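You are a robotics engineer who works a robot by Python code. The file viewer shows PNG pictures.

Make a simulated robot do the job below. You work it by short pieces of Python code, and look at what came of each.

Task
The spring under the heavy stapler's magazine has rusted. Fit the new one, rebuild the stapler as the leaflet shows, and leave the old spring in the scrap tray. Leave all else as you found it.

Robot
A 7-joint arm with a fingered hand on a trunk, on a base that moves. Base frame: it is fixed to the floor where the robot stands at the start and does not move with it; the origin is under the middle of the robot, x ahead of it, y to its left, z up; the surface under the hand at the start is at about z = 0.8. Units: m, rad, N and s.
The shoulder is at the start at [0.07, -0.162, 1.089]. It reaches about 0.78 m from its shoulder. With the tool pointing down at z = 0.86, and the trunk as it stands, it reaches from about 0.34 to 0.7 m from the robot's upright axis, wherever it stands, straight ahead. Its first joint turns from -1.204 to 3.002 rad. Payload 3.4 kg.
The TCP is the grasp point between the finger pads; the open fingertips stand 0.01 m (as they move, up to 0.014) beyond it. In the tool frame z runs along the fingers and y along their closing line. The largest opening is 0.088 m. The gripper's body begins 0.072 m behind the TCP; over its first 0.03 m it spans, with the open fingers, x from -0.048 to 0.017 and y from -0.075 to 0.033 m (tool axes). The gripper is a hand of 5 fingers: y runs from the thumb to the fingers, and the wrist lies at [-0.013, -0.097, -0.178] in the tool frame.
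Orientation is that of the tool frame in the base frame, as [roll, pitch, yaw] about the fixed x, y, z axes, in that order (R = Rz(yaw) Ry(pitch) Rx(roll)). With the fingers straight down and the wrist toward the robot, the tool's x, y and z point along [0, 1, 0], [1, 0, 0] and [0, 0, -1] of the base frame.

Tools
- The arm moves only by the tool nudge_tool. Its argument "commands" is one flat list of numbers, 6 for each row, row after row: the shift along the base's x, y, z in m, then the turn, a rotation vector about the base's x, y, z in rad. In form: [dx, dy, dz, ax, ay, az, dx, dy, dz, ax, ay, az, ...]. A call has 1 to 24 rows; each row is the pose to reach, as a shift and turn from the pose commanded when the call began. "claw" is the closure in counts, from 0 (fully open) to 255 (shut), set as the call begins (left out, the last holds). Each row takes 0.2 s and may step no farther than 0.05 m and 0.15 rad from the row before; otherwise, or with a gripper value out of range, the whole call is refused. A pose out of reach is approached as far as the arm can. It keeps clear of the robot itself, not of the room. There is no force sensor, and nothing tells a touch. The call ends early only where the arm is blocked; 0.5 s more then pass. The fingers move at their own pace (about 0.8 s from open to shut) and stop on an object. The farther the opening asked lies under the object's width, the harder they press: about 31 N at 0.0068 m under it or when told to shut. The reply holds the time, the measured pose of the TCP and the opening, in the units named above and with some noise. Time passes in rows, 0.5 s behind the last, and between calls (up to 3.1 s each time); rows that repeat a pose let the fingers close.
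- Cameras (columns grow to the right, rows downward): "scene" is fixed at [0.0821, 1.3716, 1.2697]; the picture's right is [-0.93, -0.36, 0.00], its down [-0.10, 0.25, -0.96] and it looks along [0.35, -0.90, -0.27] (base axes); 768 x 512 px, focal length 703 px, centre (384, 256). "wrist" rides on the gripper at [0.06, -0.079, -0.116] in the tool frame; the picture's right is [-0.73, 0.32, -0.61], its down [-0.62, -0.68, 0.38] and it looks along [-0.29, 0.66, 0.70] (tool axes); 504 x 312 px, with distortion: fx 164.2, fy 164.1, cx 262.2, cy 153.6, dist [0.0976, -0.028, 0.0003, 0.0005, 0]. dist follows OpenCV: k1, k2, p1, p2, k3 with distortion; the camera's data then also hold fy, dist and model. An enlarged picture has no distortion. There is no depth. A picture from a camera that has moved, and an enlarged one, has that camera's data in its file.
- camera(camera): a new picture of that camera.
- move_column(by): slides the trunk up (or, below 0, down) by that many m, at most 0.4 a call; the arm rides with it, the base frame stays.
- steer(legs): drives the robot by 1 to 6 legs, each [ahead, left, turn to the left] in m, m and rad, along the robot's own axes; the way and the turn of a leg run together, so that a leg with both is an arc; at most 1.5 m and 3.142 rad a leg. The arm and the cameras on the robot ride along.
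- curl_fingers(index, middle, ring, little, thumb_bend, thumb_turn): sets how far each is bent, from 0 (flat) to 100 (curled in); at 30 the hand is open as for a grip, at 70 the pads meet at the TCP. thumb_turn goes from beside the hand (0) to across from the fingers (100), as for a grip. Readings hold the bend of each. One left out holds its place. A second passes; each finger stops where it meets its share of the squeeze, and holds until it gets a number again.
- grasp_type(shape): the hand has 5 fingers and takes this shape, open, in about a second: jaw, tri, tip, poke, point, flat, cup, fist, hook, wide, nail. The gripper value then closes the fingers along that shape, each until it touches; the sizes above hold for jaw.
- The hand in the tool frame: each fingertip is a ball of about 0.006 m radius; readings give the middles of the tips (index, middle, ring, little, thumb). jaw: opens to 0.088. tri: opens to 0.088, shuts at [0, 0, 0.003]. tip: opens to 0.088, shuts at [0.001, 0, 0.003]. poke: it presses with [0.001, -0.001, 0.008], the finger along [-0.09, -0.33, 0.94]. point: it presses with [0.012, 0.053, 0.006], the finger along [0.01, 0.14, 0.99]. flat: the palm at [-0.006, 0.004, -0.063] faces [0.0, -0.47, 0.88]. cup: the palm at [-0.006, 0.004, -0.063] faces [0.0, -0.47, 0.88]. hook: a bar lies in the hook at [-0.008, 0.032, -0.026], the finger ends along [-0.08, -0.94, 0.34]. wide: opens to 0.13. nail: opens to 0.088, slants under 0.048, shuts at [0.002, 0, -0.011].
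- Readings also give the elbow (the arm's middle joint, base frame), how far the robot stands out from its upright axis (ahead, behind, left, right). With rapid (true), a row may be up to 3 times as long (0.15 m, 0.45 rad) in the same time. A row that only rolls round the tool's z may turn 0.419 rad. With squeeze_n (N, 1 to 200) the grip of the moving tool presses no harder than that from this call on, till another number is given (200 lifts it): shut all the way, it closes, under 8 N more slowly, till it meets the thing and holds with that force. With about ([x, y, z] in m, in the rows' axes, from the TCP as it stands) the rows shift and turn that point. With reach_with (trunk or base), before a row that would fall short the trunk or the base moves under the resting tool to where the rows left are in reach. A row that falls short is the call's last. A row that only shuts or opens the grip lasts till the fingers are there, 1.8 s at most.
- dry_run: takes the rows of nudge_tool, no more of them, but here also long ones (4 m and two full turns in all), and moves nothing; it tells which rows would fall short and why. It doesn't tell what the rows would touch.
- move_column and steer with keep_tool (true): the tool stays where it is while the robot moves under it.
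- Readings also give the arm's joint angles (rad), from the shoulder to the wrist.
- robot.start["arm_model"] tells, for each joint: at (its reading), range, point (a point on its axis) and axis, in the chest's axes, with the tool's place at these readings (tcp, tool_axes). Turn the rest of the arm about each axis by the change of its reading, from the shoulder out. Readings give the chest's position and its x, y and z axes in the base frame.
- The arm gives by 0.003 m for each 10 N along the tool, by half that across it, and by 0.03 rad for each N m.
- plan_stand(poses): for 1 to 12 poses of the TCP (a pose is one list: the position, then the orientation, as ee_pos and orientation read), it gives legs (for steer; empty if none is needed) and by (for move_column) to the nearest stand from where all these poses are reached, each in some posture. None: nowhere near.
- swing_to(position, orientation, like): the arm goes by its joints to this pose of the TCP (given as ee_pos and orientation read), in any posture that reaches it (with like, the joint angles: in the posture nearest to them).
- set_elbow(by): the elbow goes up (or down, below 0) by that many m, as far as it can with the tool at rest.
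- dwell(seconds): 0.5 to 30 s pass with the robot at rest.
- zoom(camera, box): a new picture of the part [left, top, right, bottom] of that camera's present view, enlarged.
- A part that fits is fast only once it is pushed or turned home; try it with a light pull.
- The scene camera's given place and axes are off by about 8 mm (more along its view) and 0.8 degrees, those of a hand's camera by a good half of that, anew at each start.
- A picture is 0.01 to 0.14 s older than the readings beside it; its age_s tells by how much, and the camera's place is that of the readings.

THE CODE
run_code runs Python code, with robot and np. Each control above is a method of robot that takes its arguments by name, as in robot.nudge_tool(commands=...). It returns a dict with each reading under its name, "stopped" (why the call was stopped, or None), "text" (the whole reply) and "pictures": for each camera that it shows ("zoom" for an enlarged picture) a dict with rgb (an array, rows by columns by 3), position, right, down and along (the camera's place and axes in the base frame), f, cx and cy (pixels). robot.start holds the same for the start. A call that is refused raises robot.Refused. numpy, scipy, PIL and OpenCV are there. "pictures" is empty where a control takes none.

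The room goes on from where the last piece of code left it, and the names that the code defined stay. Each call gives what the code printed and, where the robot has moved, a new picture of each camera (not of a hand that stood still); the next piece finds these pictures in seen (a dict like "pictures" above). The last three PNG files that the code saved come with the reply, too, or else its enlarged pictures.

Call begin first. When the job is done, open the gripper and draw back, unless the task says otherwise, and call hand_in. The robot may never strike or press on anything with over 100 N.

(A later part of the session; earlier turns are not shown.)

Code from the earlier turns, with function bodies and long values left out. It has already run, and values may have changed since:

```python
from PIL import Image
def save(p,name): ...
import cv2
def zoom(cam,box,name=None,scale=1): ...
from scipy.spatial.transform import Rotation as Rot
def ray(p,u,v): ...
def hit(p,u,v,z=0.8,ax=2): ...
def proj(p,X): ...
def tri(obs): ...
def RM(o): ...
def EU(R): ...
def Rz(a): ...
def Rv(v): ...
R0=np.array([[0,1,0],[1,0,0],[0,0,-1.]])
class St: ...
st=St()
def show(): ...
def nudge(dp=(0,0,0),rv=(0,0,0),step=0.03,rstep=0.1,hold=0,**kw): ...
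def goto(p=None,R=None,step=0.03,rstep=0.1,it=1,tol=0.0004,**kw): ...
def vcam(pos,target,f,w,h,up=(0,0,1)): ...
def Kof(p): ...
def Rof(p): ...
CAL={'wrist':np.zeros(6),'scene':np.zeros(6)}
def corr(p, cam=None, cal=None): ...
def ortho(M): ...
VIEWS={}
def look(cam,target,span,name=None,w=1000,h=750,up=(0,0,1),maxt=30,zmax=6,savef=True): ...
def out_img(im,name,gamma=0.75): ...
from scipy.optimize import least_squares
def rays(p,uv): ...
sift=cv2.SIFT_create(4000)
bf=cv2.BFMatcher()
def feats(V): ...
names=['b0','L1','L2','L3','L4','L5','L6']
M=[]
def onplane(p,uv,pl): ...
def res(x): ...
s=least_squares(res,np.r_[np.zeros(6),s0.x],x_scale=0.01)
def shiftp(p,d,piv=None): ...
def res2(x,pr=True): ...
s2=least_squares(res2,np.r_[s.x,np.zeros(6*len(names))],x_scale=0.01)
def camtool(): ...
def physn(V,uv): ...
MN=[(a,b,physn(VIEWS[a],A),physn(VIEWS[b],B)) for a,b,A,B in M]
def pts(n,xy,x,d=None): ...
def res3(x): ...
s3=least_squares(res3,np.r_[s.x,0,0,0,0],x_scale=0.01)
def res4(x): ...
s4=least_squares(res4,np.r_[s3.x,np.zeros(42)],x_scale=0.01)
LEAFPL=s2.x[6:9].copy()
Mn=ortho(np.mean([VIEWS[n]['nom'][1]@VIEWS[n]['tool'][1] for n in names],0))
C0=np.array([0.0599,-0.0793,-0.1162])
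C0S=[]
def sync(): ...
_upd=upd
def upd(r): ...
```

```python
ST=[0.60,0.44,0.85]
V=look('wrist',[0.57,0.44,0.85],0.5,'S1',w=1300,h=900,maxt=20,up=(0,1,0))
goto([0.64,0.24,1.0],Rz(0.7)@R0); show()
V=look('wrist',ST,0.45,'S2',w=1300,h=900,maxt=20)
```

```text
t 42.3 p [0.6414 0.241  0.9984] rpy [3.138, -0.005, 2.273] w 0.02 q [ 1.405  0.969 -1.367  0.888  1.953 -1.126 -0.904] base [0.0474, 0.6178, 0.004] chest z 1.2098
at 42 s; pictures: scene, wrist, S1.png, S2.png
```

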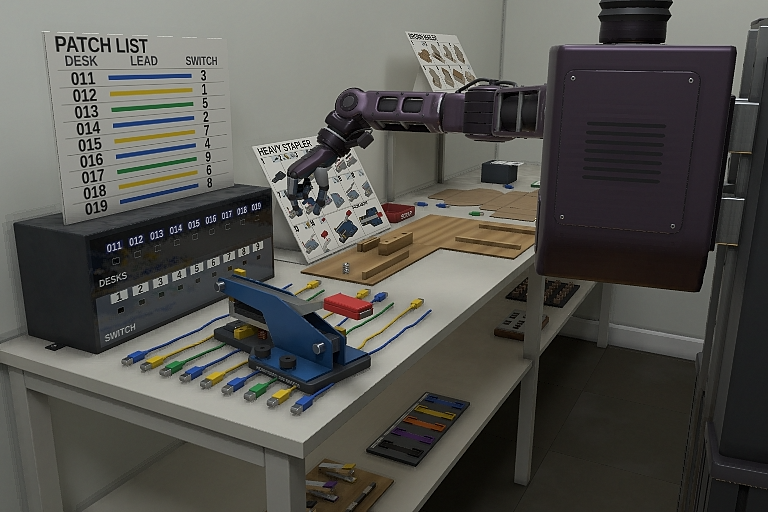

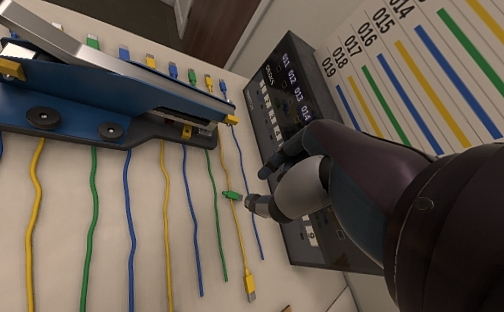

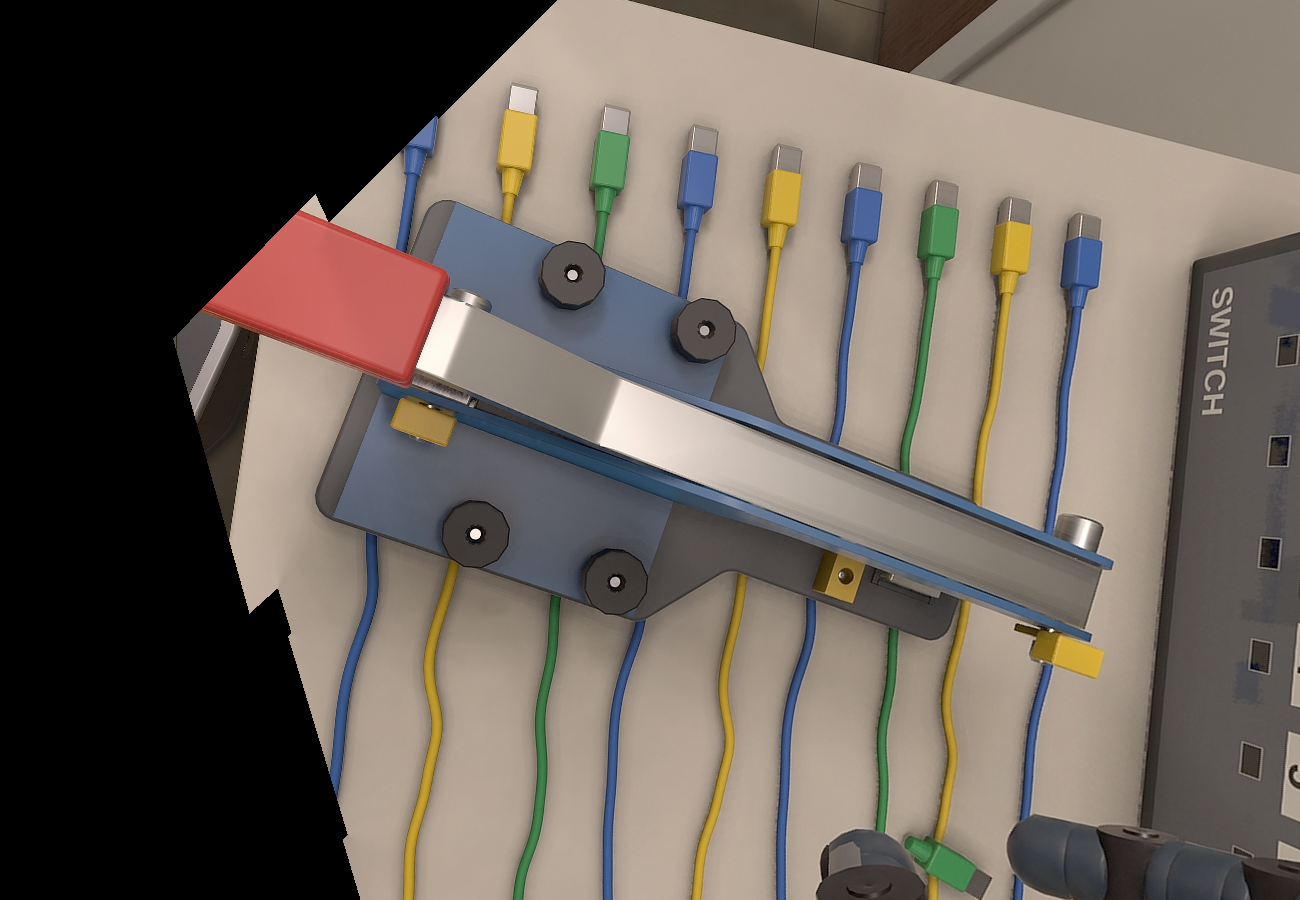

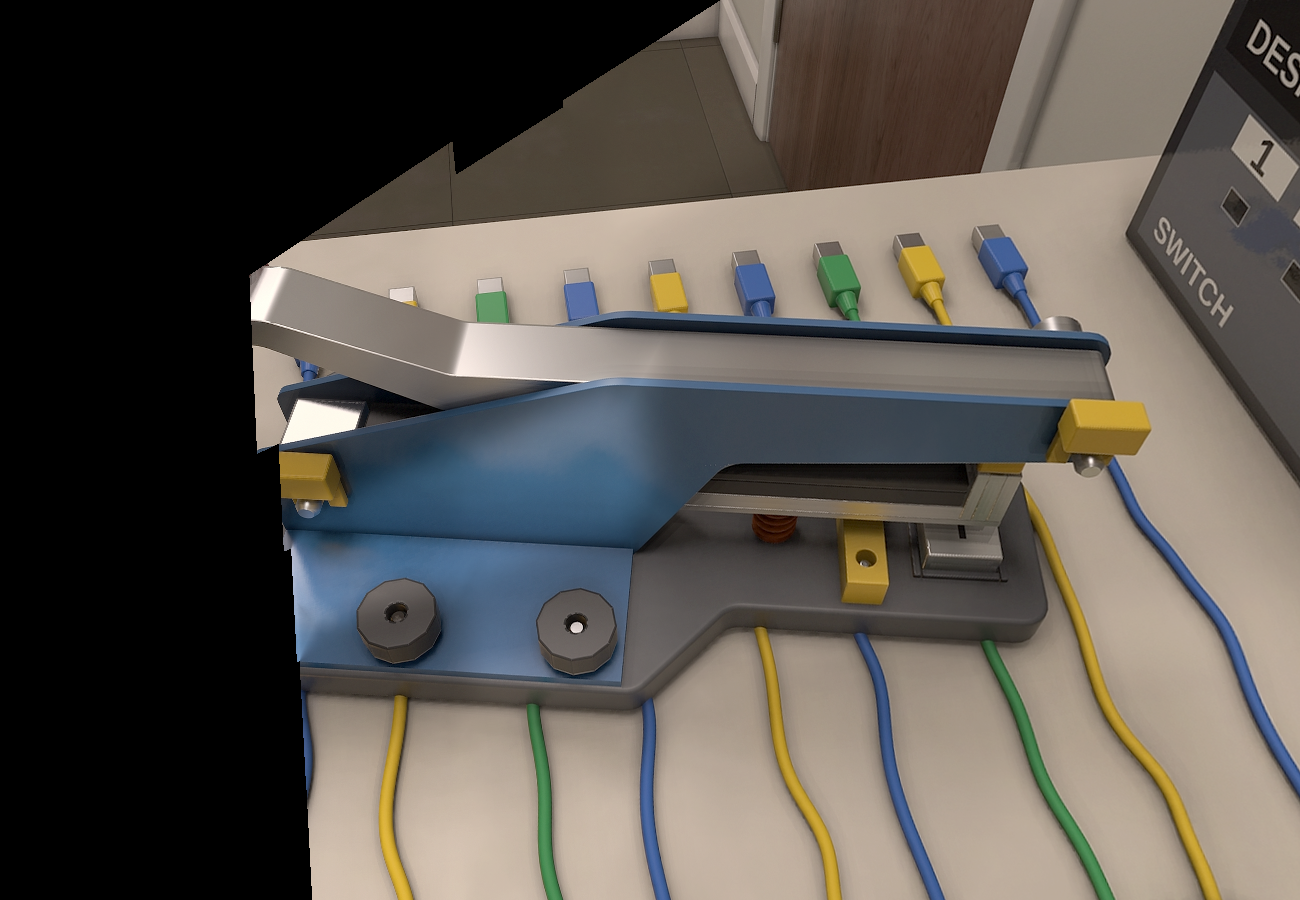

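```python
AM=robot.start['arm_model']; QL=np.array(AM['range'])
def fk(q):
    R=np.eye(3); t=np.zeros(3); P=[]
    for i in range(7):
        a=np.array(AM['axis'][i]); a=a/np.linalg.norm(a); c=np.array(AM['point'][i]); P.append(R@c+t)
        Ri=Rv(a*(q[i]-AM['at'][i])); t=t+R@(c-Ri@c); R=R@Ri
    return R@np.array(AM['tcp'])+t, R@ortho(np.array(AM['tool_axes']).T), np.array(P)
def chest(): return np.array(st.r['chest position']),np.array(st.r['chest axes']).T
cp,cR=chest(); p,R,P=fk(st.q); print(cp+cR@p,st.p,EU(cR@R))
def ik(p,R,base=None,q0=None):
    if base is None: cp,cR=chest()
    else: cp=np.array([base[0]+0.005,base[1],base[3]]); cR=Rz(base[2])
    pl=cR.T@(np.array(p)-cp); Rl=cR.T@R; q0=np.array([1.3,1.0,-1.3,1.4,1.2,-1.0,0.4]) if q0 is None else np.array(q0)
    mid=QL.mean(1); half=(QL[:,1]-QL[:,0])/2
    def f(q):
        a,B,_=fk(q); return np.r_[(a-pl)*100,Rot.from_matrix(B@Rl.T).as_rotvec()*30,0.01*(q-q0),0.1*((q-mid)/half)**5]
    s=least_squares(f,np.clip(q0,QL[:,0]+.01,QL[:,1]-.01),bounds=(QL[:,0],QL[:,1]))
    return s.x,np.linalg.norm(s.fun[:6]),np.min(np.minimum(s.x-QL[:,0],QL[:,1]-s.x))
goto([0.60,0.40,1.06],Rz(0.2)@R0)
upd(robot.move_column(by=0.1,keep_tool=True))
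upd(robot.steer(legs=[[0.05,0.15,-0.15]],keep_tool=True)); show()
goto([0.60,0.56,1.06],Rz(-0.5)@R0)
goto([0.59,0.54,0.98],Rz(-0.9)@R0); show()
V=look('wrist',ST,0.45,'S3',w=1300,h=900,maxt=20)
```

```text
[0.6403 0.2425 0.9999] [0.6414 0.241  0.9984] [ 3.1387 -0.0032  2.2711]
t 50.0 p [0.5977 0.3997 1.0618] rpy [-3.137, 0.002, 1.772] w 0.02 q [ 1.398  1.173 -1.602  1.677  1.335 -0.759  0.237] base [0.1091, 0.7702, -0.149] chest z 1.3171
t 53.3 p [0.5901 0.5375 0.9806] rpy [-3.14, -0.007, 0.674] w 0.02 q [ 1.539  0.569 -2.112  1.822  0.817 -1.407  2.264] base [0.1091, 0.7701, -0.149] chest z 1.3181
at 53 s; pictures: scene, wrist, S3.png
```

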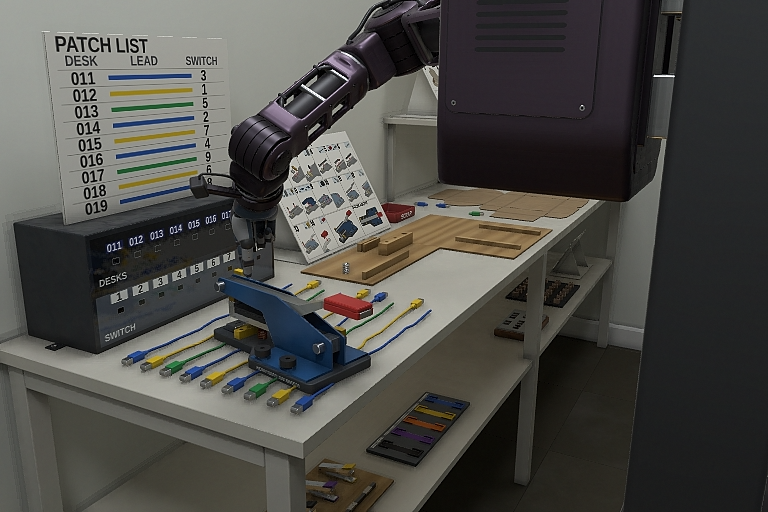

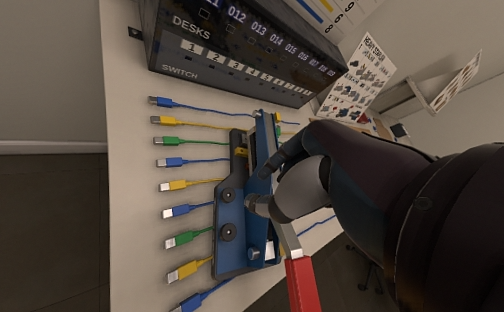

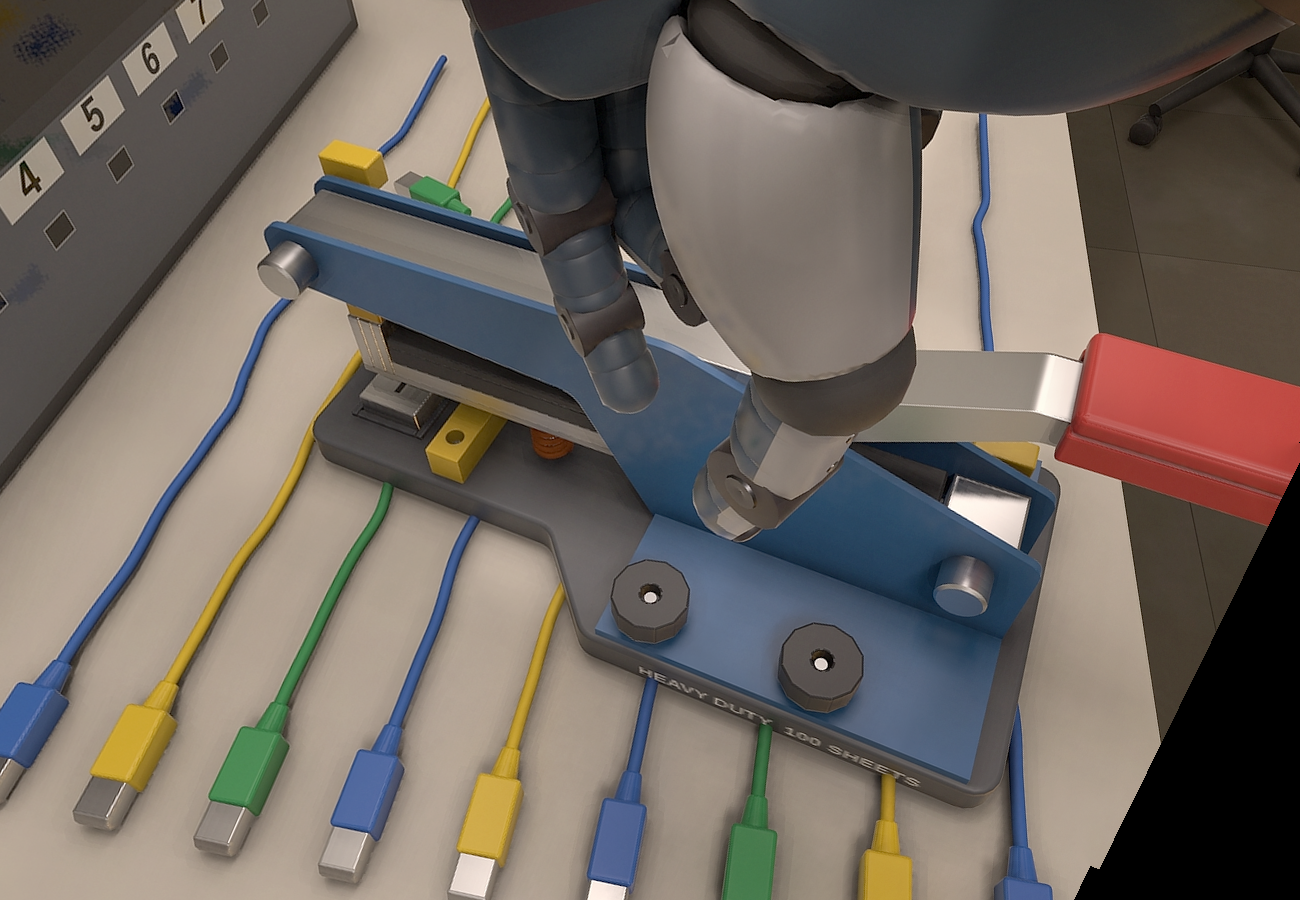

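```python
def T3(**kw):
    X,e=tri([(corr(VIEWS[k]),*v) for k,v in kw.items()]); return X,np.round(np.array(e)*1000,2)
for n,k in dict(LR=dict(S1=(572.5,274.5),S3=(821,664)),LF=dict(S1=(704.5,330),S3=(650.5,597)),RR=dict(S1=(475.5,534),S2=(397,617)),RF=dict(S1=(614.5,582),S2=(577,627.5)),
   clipF_fr=dict(S1=(1097,678),S2=(1150,428),S3=(333,141)),clipF_rl=dict(S1=(1064,639),S2=(1071,402),S3=(367,170)),
   flL_rear=dict(S1=(457,204),S3=(970,777)), flR_front=dict(S2=(622,680),S1=(631,610))).items():
    print(n,*T3(**k))
goto([0.58,0.45,1.06],Rz(-0.4)@R0)
V=look('scene',[0.6,0.45,0.86],0.36,'SC1',w=1400,h=950,maxt=9)
```

```text
LR [0.5424 0.5093 0.8346] [0.03 0.03]
LF [0.5968 0.4893 0.8351] [0.11 0.11]
RR [0.5055 0.4078 0.8357] [0.44 0.44]
RF [0.5599 0.3878 0.8356] [0.64 0.64]
clipF_fr [0.716  0.3597 0.9146] [0.64 0.4  0.55]
clipF_rl [0.7013 0.3742 0.9143] [1.66 0.35 1.49]
flL_rear [0.4979 0.5376 0.8229] [0.15 0.15]
flR_front [0.5704 0.3737 0.8194] [0.79 0.79]
at 55 s; pictures: scene, wrist, SC1.png
```

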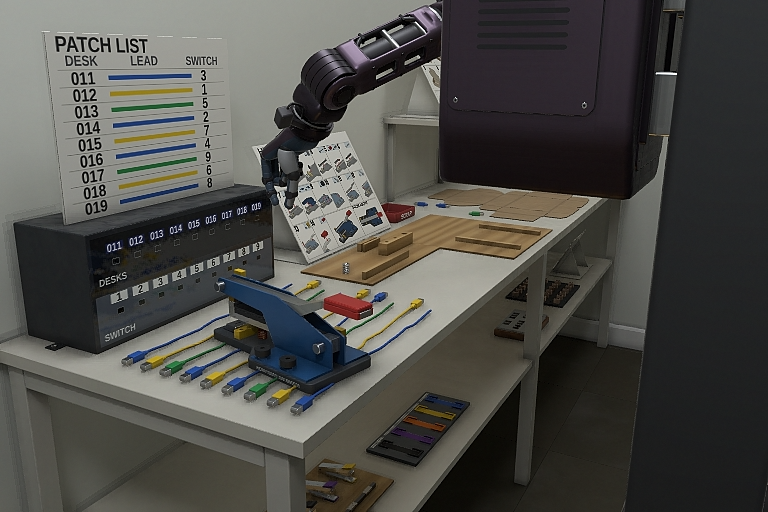

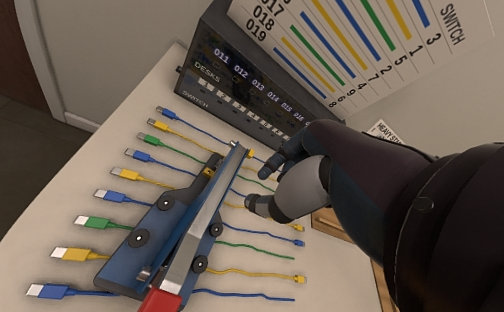

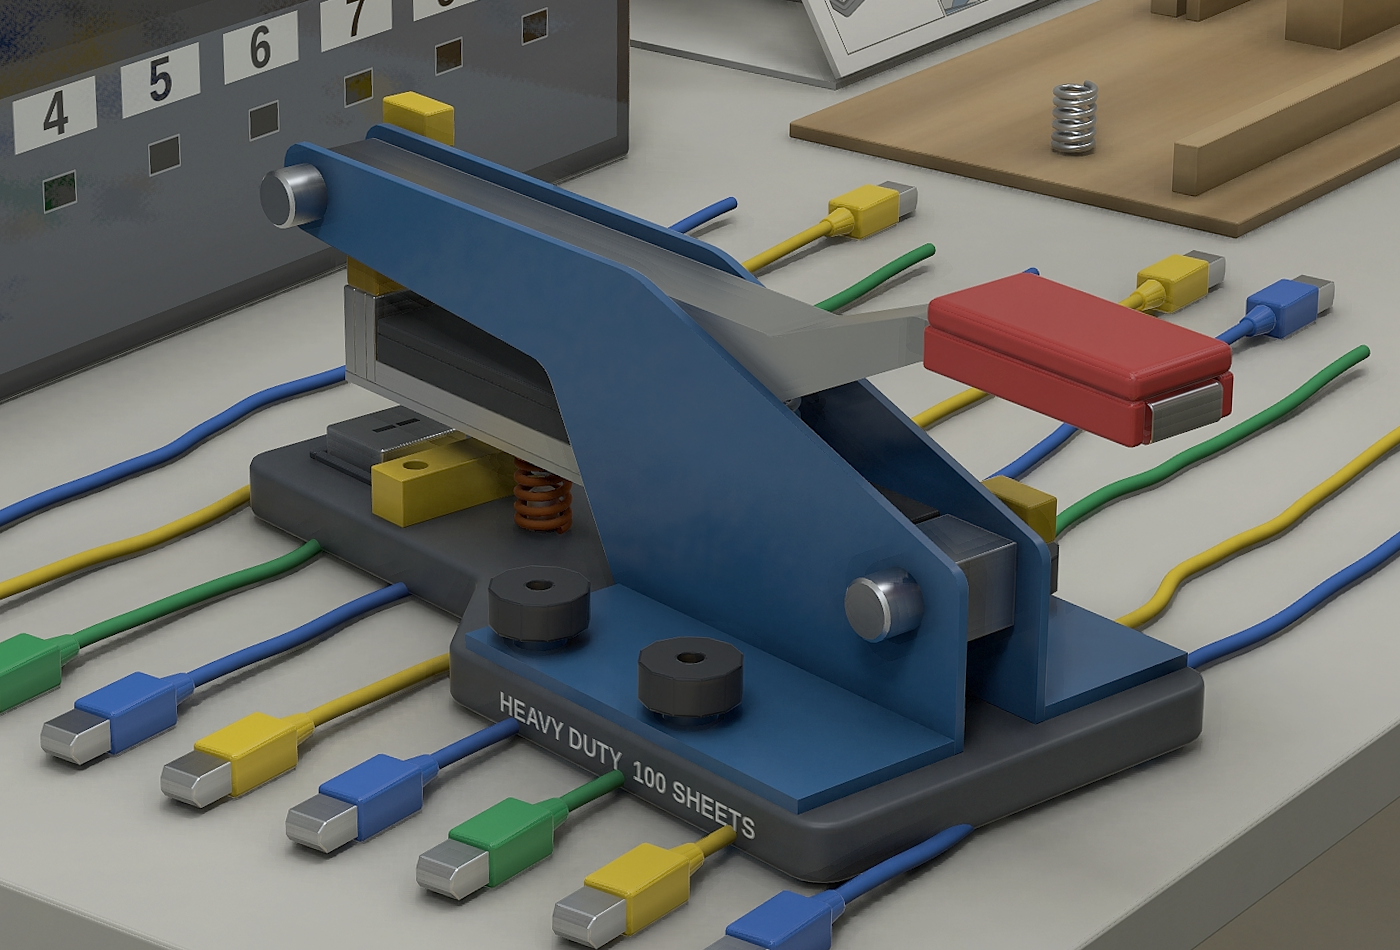

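```python
V=look('wrist',[0.57,0.46,0.84],0.42,'S4',w=1200,h=1000,maxt=20)
def crops(items,name='crops',half=20,z=5,cols=6,gamma=0.7):
    tiles=[]
    for it in items:
        lab,vn,u,v=it
        im=VIEWS[vn]['rgb']; s=2*half*z
        A=np.array([[z,0,s/2-z*u],[0,z,s/2-z*v]],float)
        t=cv2.warpAffine(im,A,(s,s),flags=cv2.INTER_CUBIC); t=(255*(t/255.)**gamma).astype(np.uint8).copy()
        c=s//2
        for a,b in (((c-12,c),(c-4,c)),((c+4,c),(c+12,c)),((c,c-12),(c,c-4)),((c,c+4),(c,c+12))): cv2.line(t,a,b,(255,0,255),1)
        cv2.putText(t,f'{lab} {vn}',(3,13),0,0.45,(0,255,0),1); t[:1]=255;t[:,:1]=255; tiles.append(t)
    while len(tiles)%cols: tiles.append(np.zeros_like(tiles[0]))
    Image.fromarray(np.vstack([np.hstack(tiles[i:i+cols]) for i in range(0,len(tiles),cols)])).save(name+'.png')
OBS=dict(
 LR=dict(S1=(572.5,274.5),S3=(821,664)),LF=dict(S1=(704.5,330),S3=(650.5,597)),RR=dict(S1=(475.5,534),S2=(397,617)),RF=dict(S1=(614.5,582),S2=(577,627.5)),
 A=dict(SC1=(798,803),S1=(457,204),S3=(970,777)),B=dict(SC1=(466,633),S3=(595,630)),C=dict(SC1=(619,584),S3=(655,514)),
 D=dict(SC1=(1188,654),S1=(333,516)),E=dict(SC1=(372,466),S3=(427,453)),Gh=dict(SC1=(414,465),S3=(455,437)),
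 PF=dict(SC1=(274,198),S3=(277,277)),PR=dict(SC1=(865,608),S3=(960,601)),
 Kr=dict(S1=(601,444),S2=(452,376)),Kl=dict(SC1=(779,341),S1=(621,380),S2=(464,322)),Ghr=dict(S1=(846,576),S2=(865,558)))
crops([(k,vn,*uv) for k,o in OBS.items() for vn,uv in o.items()],cols=7)
```

```text
at 55 s; pictures: S4.png, crops.png
```

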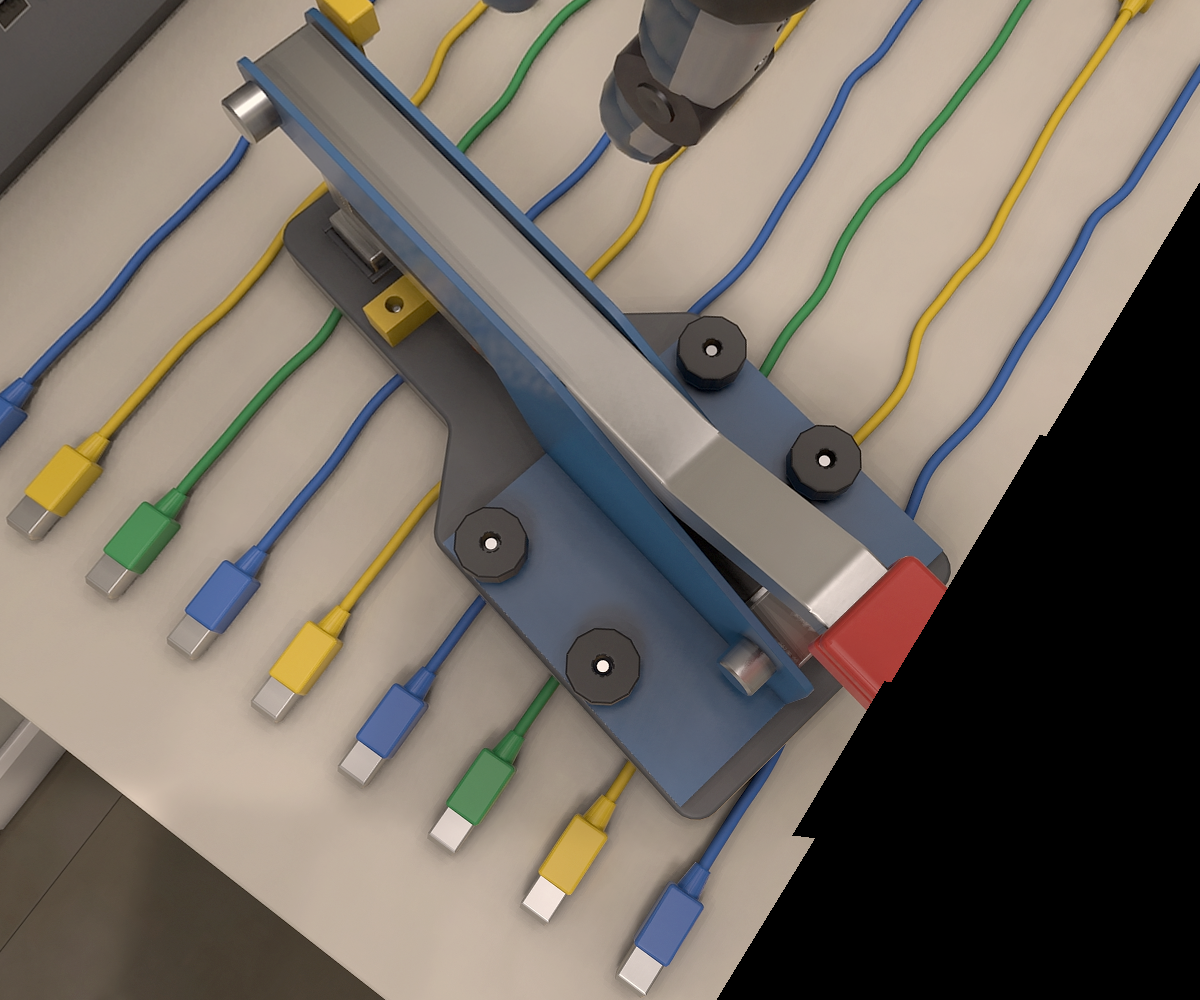

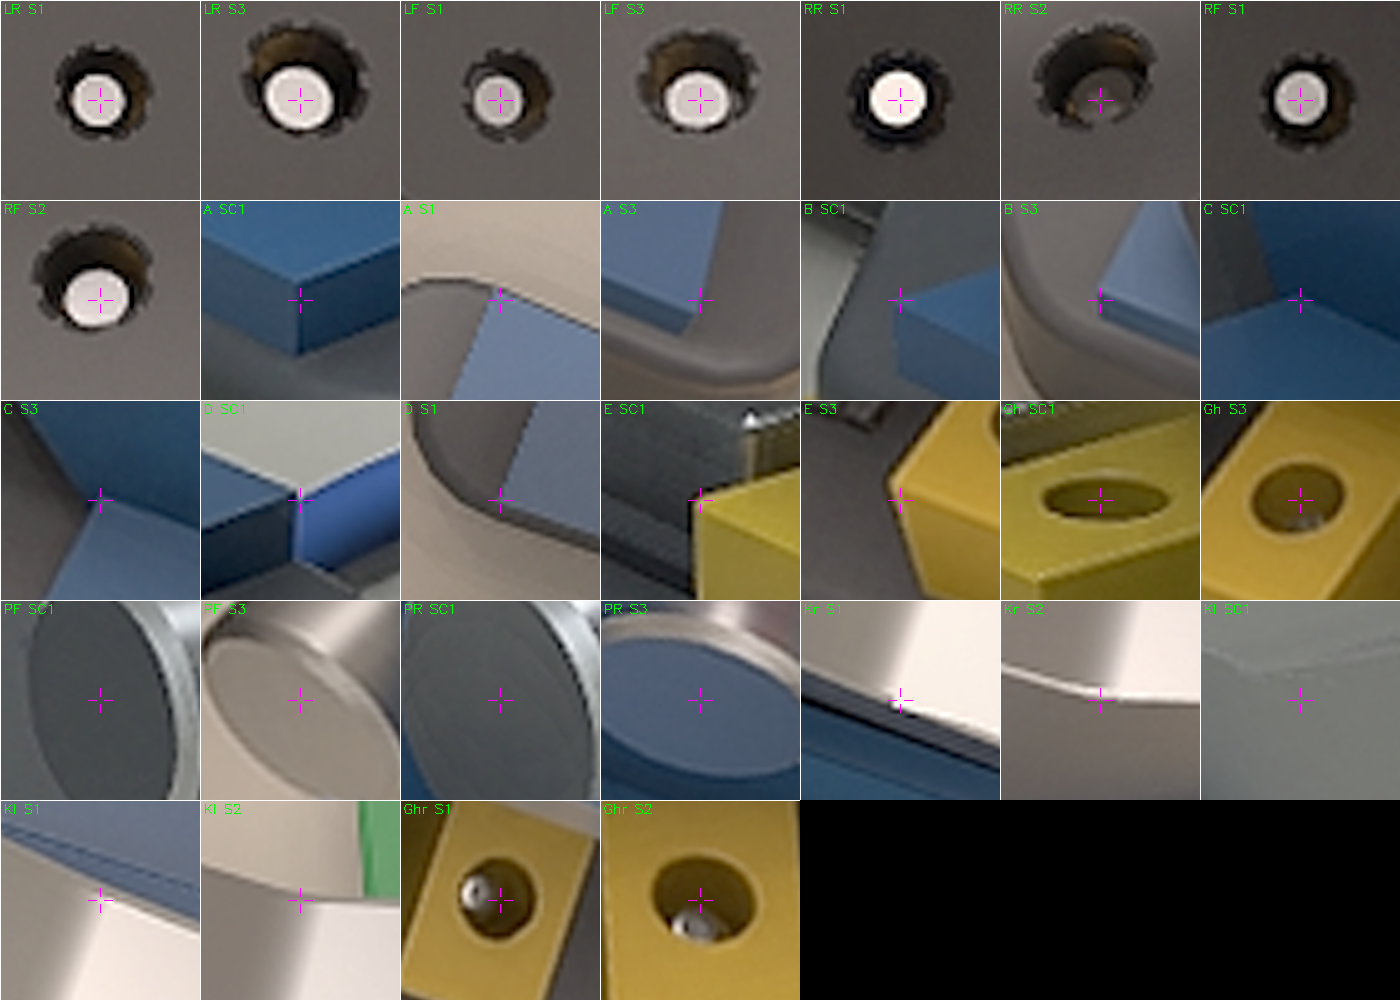

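```python
OBS=dict(
 LR=dict(S1=(572.2,274.5),S3=(820.8,663.6),S4=(602.7,666)),LF=dict(S1=(704.2,330.1),S3=(650,597),S4=(491,543.5)),RR=dict(S1=(475.1,533.6),S2=(397,616.5),S4=(824.3,460.5)),RF=dict(S1=(614.7,581.5),S2=(576.3,627.1),S4=(711.5,350.3)),
 A=dict(SC1=(797.6,799.2),S1=(456,201.4),S3=(969,779.6),S4=(682,809)),B=dict(SC1=(464.6,633.6),S3=(595.3,627.5),S4=(442,541)),C=dict(SC1=(617,583.6),S3=(655.6,513.8),S4=(546,454)),
 D=dict(SC1=(1187.2,652.4),S1=(332.6,517.2)),E=dict(SC1=(370.6,466.4),S3=(424.6,449.8)),Gh=dict(SC1=(415,464.8),S3=(454.6,436.6),S4=(394,304.5)),
 PF=dict(SC1=(274.2,198.4),S3=(277.3,280.4)),PR=dict(SC1=(864.4,608.6),S3=(961,602.2)),
 Kr=dict(S1=(598.5,443.6),S2=(452,374.2),S4=(721,433)),Kl=dict(SC1=(769.4,335.2),S1=(620,378.4),S2=(465,322),S4=(665,485)),Ghr=dict(S1=(845.7,575.6),S2=(865.8,557.6)))
# leaflet in the scene camera
V=look('scene',[0.86,-0.29,0.92],0.42,'SCL',w=1000,h=1000,maxt=6,savef=False)
def rect(V,o,ex,ey,w,h,s):
    # picture of the plane o+ex*i*s+ey*j*s
    Hm=Kof(V)@Rof(V)@np.c_[np.array(ex)*s,np.array(ey)*s,np.array(o)-V['position']]
    return cv2.warpPerspective(V['rgb'],Hm,(w,h),flags=cv2.INTER_CUBIC|cv2.WARP_INVERSE_MAP),Hm
n_=np.array([1,LEAFPL[0],LEAFPL[1]]); ex=np.cross(n_,[0,0,1]); ex/=np.linalg.norm(ex); ey=np.cross(n_,ex); ey/=np.linalg.norm(ey)
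oc=np.array([LEAFPL[2],-0.3,0.9]); print(ex,ey)
o=oc-ex*0.25-ey*0.2
Ia,Ha=rect(corr(VIEWS['SCL']),o,ex,ey,1000,700,0.0005); Ib,Hb=rect(corr(VIEWS['L5']),o,ex,ey,1000,700,0.0005)
Ib=cv2.GaussianBlur(Ib,(0,0),1.0)
ka,da=sift.detectAndCompute(cv2.cvtColor(Ia,cv2.COLOR_RGB2GRAY),None); kb,db=sift.detectAndCompute(cv2.cvtColor(Ib,cv2.COLOR_RGB2GRAY),None)
mm=[m for m,n in bf.knnMatch(da,db,k=2) if m.distance<0.75*n.distance]
A=np.array([ka[m.queryIdx].pt for m in mm])-.25;B=np.array([kb[m.trainIdx].pt for m in mm])-.25
H,inl=cv2.findHomography(A,B,cv2.RANSAC,1.5); inl=inl.ravel()>0; print(len(mm),inl.sum(),(A-B)[inl].mean(0))
LS_uv=cv2.perspectiveTransform(A[inl][None],Ha)[0]; LS_X=o+0.0005*(B[inl,:1]*ex+B[inl,1:]*ey)
keys=list(OBS); wv=['S1','S2','S3','S4']
def BA(x):
    P={n:shiftp(corr(VIEWS[n],cal=x[6:12]),x[12+6*i:18+6*i]) for i,n in enumerate(wv)}
    P['SC1']=corr(VIEWS['SC1'],cal=x[:6]); X=x[12+6*len(wv):].reshape(-1,3)
    r=[(proj(P[vn],X[i])[0]-uv)/1.0 for i,k in enumerate(keys) for vn,uv in OBS[k].items()]
    d=x[12:12+6*len(wv)].reshape(-1,6)
    rl=(proj(corr(VIEWS['SCL'],cal=x[:6]),LS_X)-LS_uv).ravel()/(2.0*np.sqrt(len(LS_X)/4))
    return np.r_[np.concatenate(r),rl,(d[:,:3]/0.0012).ravel(),(d[:,3:]/0.0006).ravel(),x[:3]/0.014,x[3:6]/0.01,(x[6:12]-s2.x[:6])/0.002]
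X0=np.array([tri([(corr(VIEWS[v]),*uv) for v,uv in OBS[k].items()])[0] for k in keys])
b=least_squares(BA,np.r_[np.zeros(6),CAL['wrist'],np.zeros(6*len(wv)),X0.ravel()],x_scale=0.01)
print(b.x[:6],b.x[6:12],2*b.cost,len(b.fun)-len(b.x)); print((b.x[12:36].reshape(-1,6)*1000).round(2))
LM=dict(zip(keys,b.x[36:].reshape(-1,3)))
uu=(LM['LF']+LM['RF']-LM['LR']-LM['RR']); vv=LM['LF']+LM['LR']-LM['RF']-LM['RR']
print(np.degrees(np.arctan2(uu[1],uu[0])),np.degrees(np.arctan2(vv[1],vv[0]))-90)
YAW=np.arctan2(vv[1],vv[0])-np.pi/2; SO=(LM['LR']+LM['RR'])/2; SO[2]=0.8
def W(u,v,w): return SO+Rz(YAW)@np.array([u,v,w])/1000.
def Sf(X): return (np.array(X)-SO)@Rz(YAW)*1000
for k in keys: print(k,Sf(LM[k]).round(1))
print(np.abs(b.fun[:80]).round(1))
```

```text
[-0.1279 -0.9918  0.    ] [-0.4963  0.064  -0.8658]
302 194 [-87.7289 -37.6175]
[ 0.0056 -0.0137  0.0066  0.0078 -0.0017  0.0041] [ 0.0015 -0.004   0.002   0.0007 -0.002  -0.0057] 18.72455447001291 427
[[ 0.41 -0.28  0.11  0.23  0.32 -0.06]
 [-0.02  0.4   0.08 -0.26 -0.05  0.08]
 [ 0.14  0.12  0.03  0.04  0.31  0.36]
 [-0.82  0.06 -0.21 -0.1  -0.67 -0.37]]
-20.19297401254566 -20.153387411834615
LR [ 0.  54.1 34.7]
LF [58.  54.  34.9]
RR [ -0.  -54.1  34.9]
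RF [ 58.1 -54.1  34.8]
A [-52.1  66.1  22.8]
B [73.3 65.6 22.6]
C [72.7 15.7 22.9]
D [-52.  -66.5  22.3]
E [159.6  29.7  32.8]
Gh [152.6  20.   33. ]
PF [203.8  27.4  97.4]
PR [-33.   27.9  54.2]
Kr [ 21.  -11.2 105.3]
Kl [ 20.7  11.1 104.6]
Ghr [153.2 -20.2  32.7]
[0.1 0.1 0.2 0.1 0.2 0.3 0.1 0.  0.  0.  0.1 0.  0.3 0.2 0.3 0.1 0.  0.1 0.2 0.2 0.5 0.2 0.3 0.3 0.  0.1 0.2 0.1 1.1 0.3 1.2 1.1 0.1 0.1 1.1 0.4 0.8
 0.9 0.2 0.1 0.3 0.2 0.  0.  0.1 0.  0.1 0.  0.4 0.1 0.4 0.3 0.5 0.  0.3 0.  0.4 0.1 0.3 0.1 0.4 0.2 0.1 0.  0.1 0.1 0.4 0.2 0.3 0.2 0.1 0.  0.1 0.1
 0.4 0.3 0.1 0.  0.6 0.1]
at 55 s; pictures: 335_zoom.png, 336_zoom.png, 337_zoom.png
```

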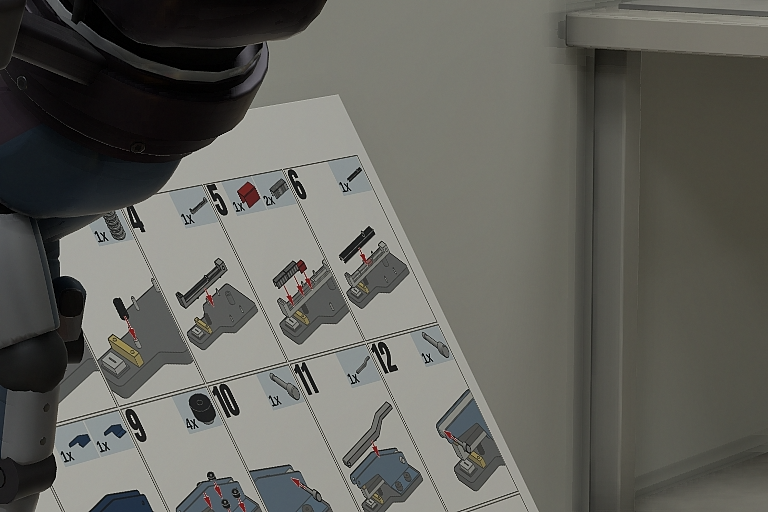

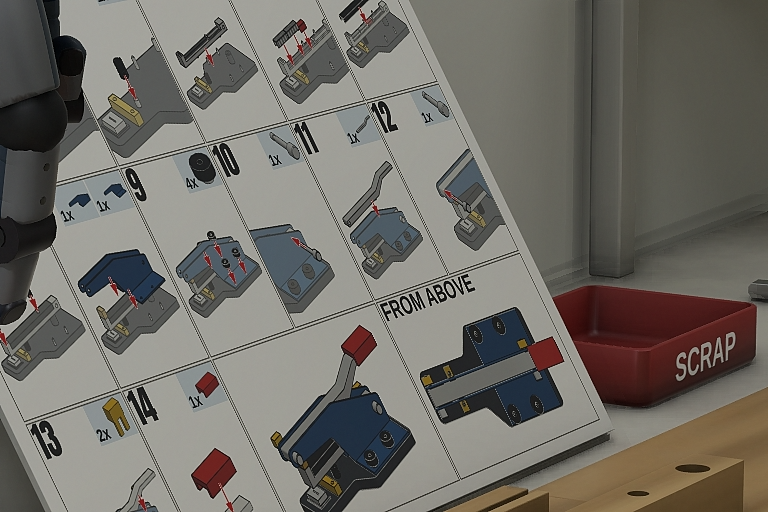

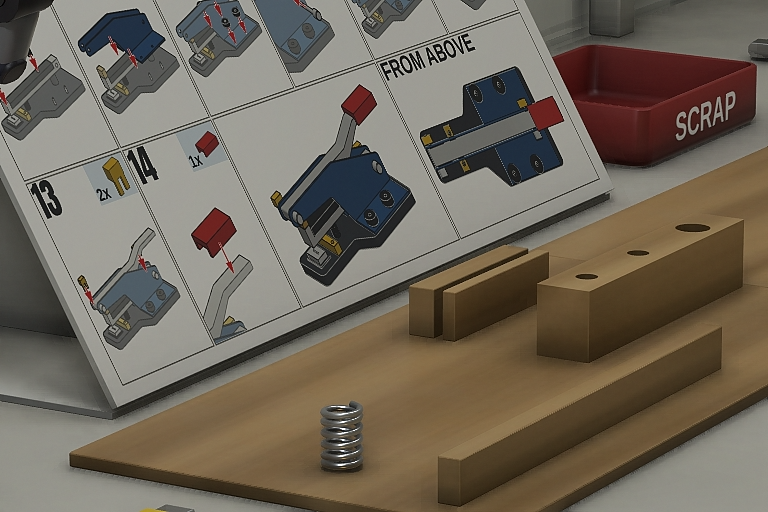

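```python
CAL['scene']=b.x[:6].copy(); CAL['wrist']=b.x[6:12].copy()
for i,n in enumerate(wv): VIEWS[n]['adj']=b.x[12+6*i:18+6*i].copy()
def G(n):
    V=corr(VIEWS[n]) if isinstance(n,str) else corr(n)
    return shiftp(V,V['adj']) if 'adj' in V else V
def orth(n,axis,val,r1,r2,s=4,name=None,gamma=0.65,Wf=None,grid=10):
    # axis 'v': picture of (u,w); 'w': (u,v); 'u': (v,w)
    Wf=Wf or W; V=G(n)
    f={'v':lambda a,b:Wf(a,val,b),'w':lambda a,b:Wf(a,b,val),'u':lambda a,b:Wf(val,a,b)}[axis]
    o=f(r1[0],r2[1]); ex=f(r1[0]+1,r2[1])-o; ey=f(r1[0],r2[1]-1)-o
    w=int((r1[1]-r1[0])*s); h=int((r2[1]-r2[0])*s)
    im,_=rect(V,o,ex,ey,w,h,1/s); im=(255*(im/255.)**gamma).astype(np.uint8); ov=im.copy()
    for a in range(int(np.ceil(r1[0]/grid))*grid,int(r1[1])+1,grid):
        x=int(round((a-r1[0])*s)); cv2.line(ov,(x,0),(x,h),(0,255,0),1)
    for a in range(int(np.ceil(r2[0]/grid))*grid,int(r2[1])+1,grid):
        y=int(round((r2[1]-a)*s)); cv2.line(ov,(0,y),(w,y),(0,255,0),1)
    im=cv2.addWeighted(im,0.75,ov,0.25,0)
    for a in range(int(np.ceil(r1[0]/grid))*grid,int(r1[1])+1,grid): cv2.putText(im,str(a),(int((a-r1[0])*s)+1,h-3),0,0.35,(255,0,255),1)
    for a in range(int(np.ceil(r2[0]/grid))*grid,int(r2[1])+1,grid): cv2.putText(im,str(a),(1,int((r2[1]-a)*s)-2),0,0.35,(255,0,255),1)
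    if name: Image.fromarray(im).save(name+'.png')
    return im
def stack(ims,name,ax=0):
    m=max(i.shape[1-ax] for i in ims)
    ims=[np.pad(i,((0,m-i.shape[0] if ax else 0),(0,0 if ax else m-i.shape[1]),(0,0))) for i in ims]
    Image.fromarray(np.concatenate(ims,ax)).save(name+'.png')
stack([orth('SC1','v',15.5,(-110,230),(0,135),4.3),orth('SC1','v',11,(-110,230),(0,135),4.3)],'o1')
stack([orth('S2','v',-15.5,(-110,230),(0,135),4.3),orth('S3','v',15.5,(-110,230),(0,135),4.3)],'o2')
```

```text
at 55 s; pictures: o1.png, o2.png
```

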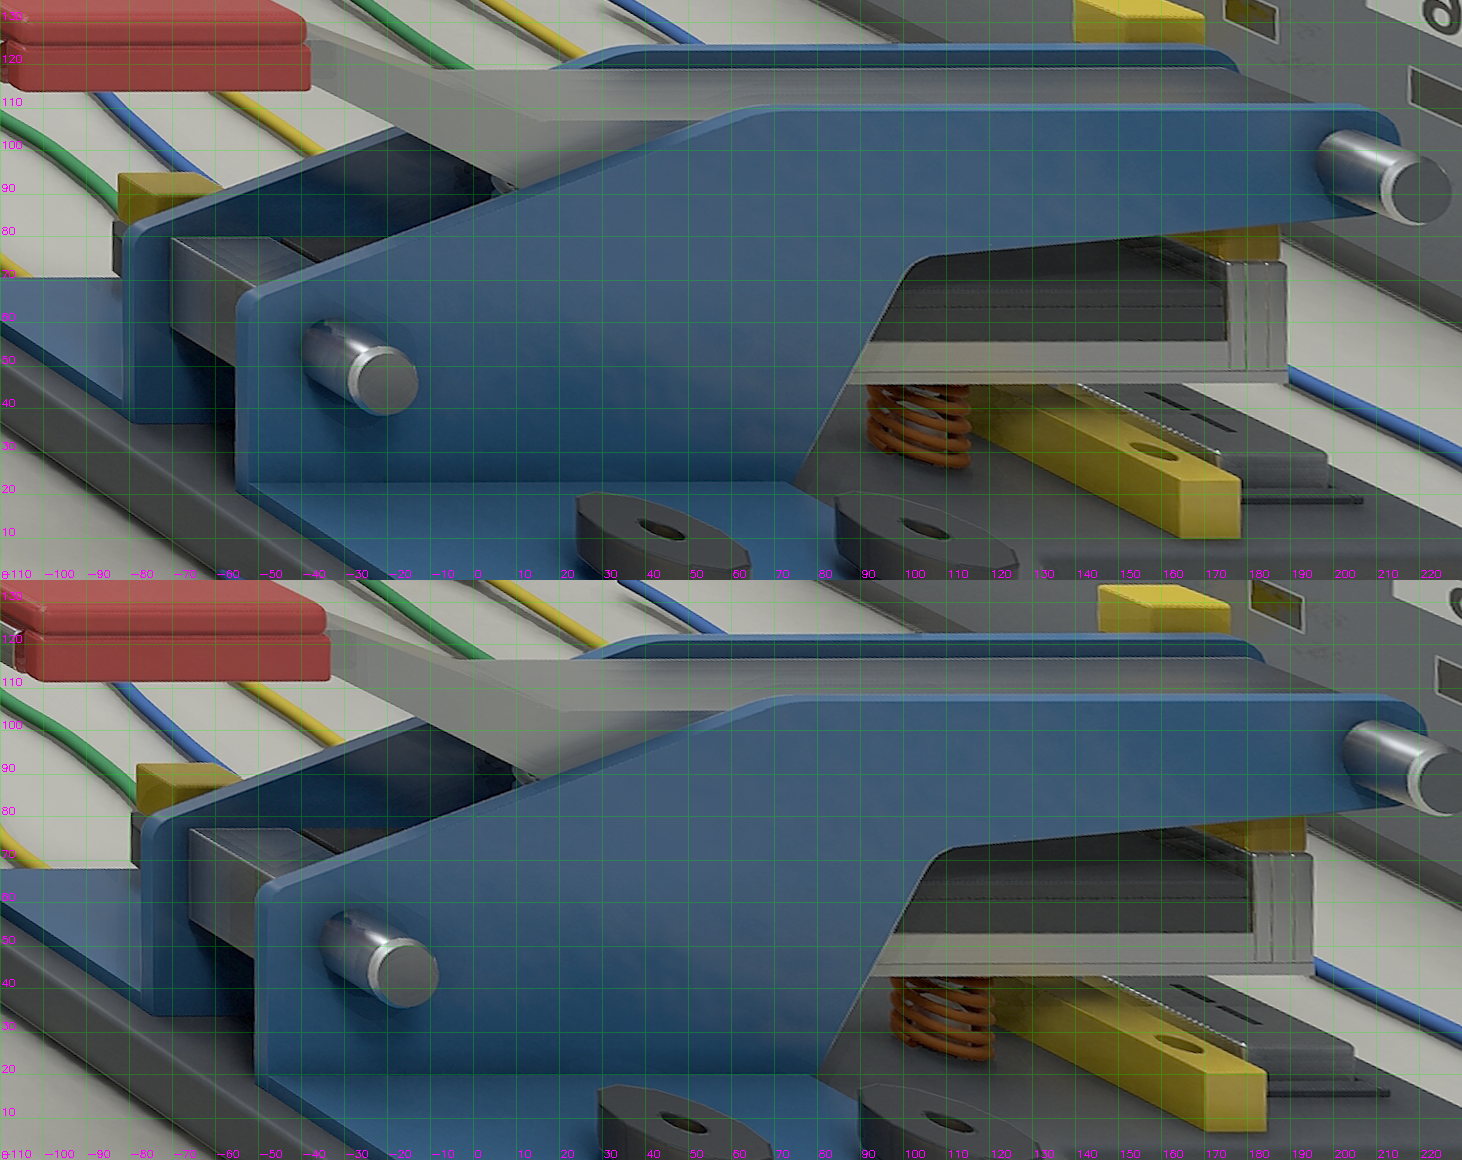

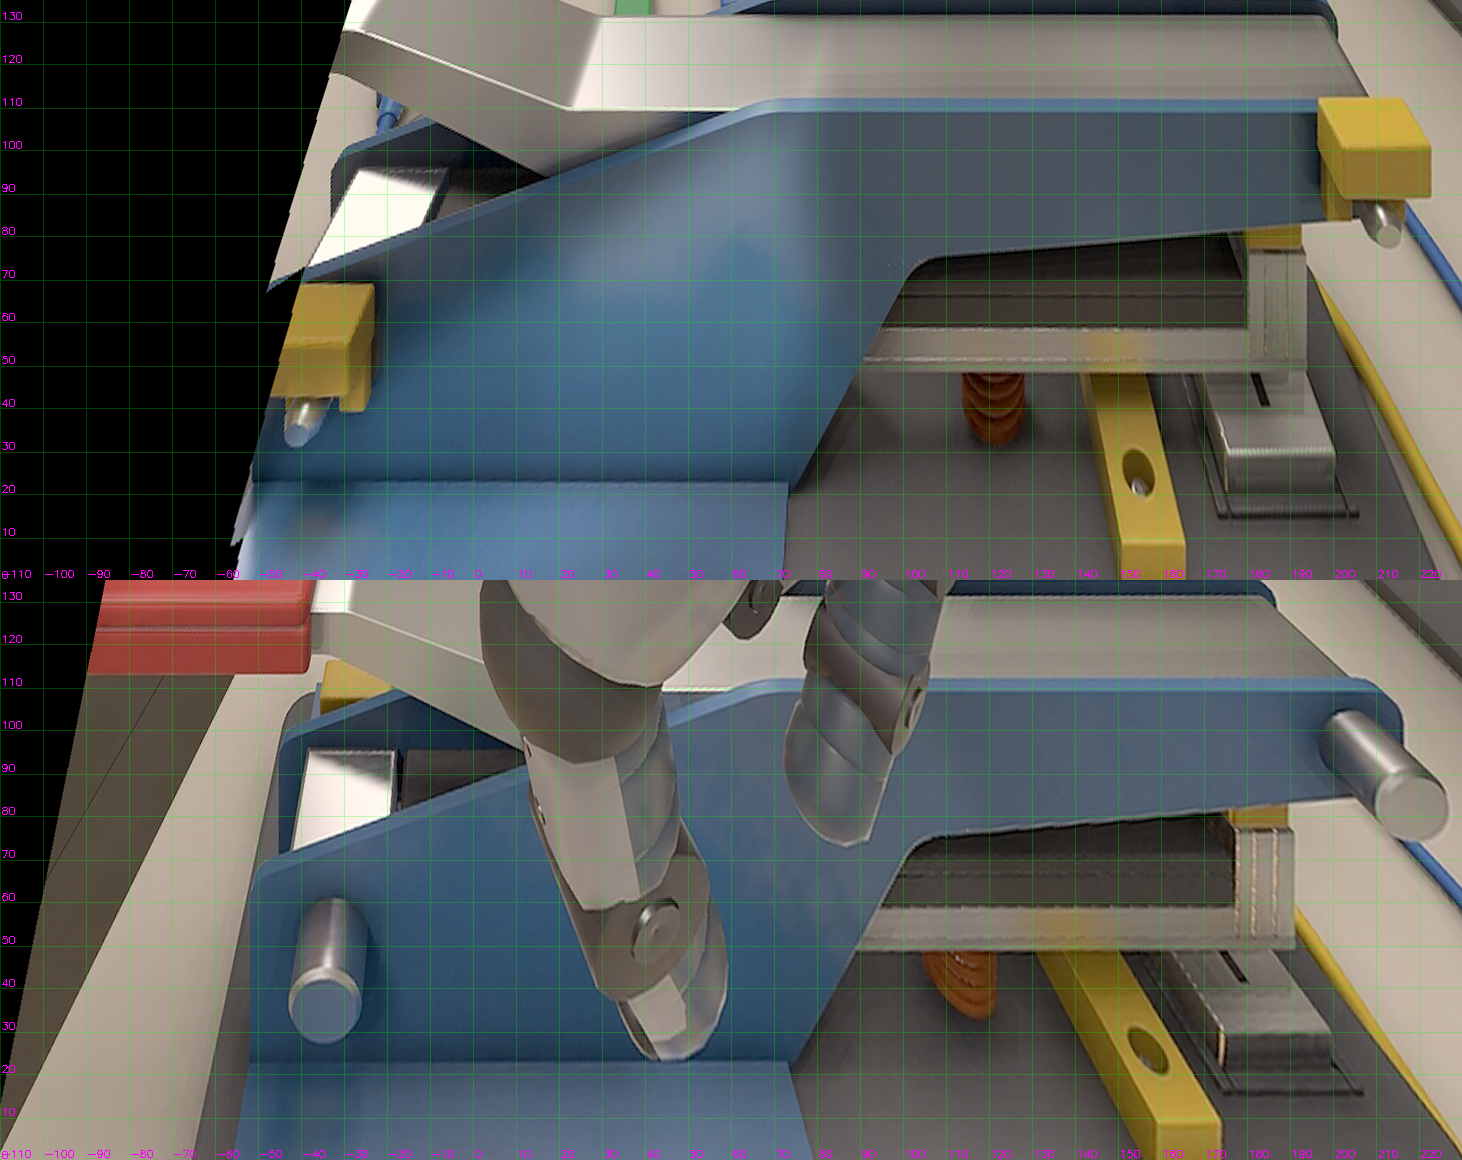

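```python
def cr(n,x0,y0,x1,y1,z):
    im=VIEWS[n]['rgb'][y0:y1,x0:x1]; im=cv2.resize(im,None,fx=z,fy=z,interpolation=cv2.INTER_LANCZOS4); return (255*(im/255.)**0.7).astype(np.uint8)
stack([np.hstack([cr('L2',625,235,825,375,3.6),cr('L2',845,270,1045,410,3.6)]),np.hstack([cr('L6',890,220,1090,360,3.6),cr('L2',40,460,240,600,3.6)])],'o1')
stack([np.hstack([cr('L5',35,225,195,325,4.5),cr('L2',690,140,850,240,4.5)]),np.hstack([cr('L2',815,505,1035,675,3.27),cr('L2',90,370,310,540,3.27)])],'o2')
```

```text
at 55 s; pictures: o1.png, o2.png
```

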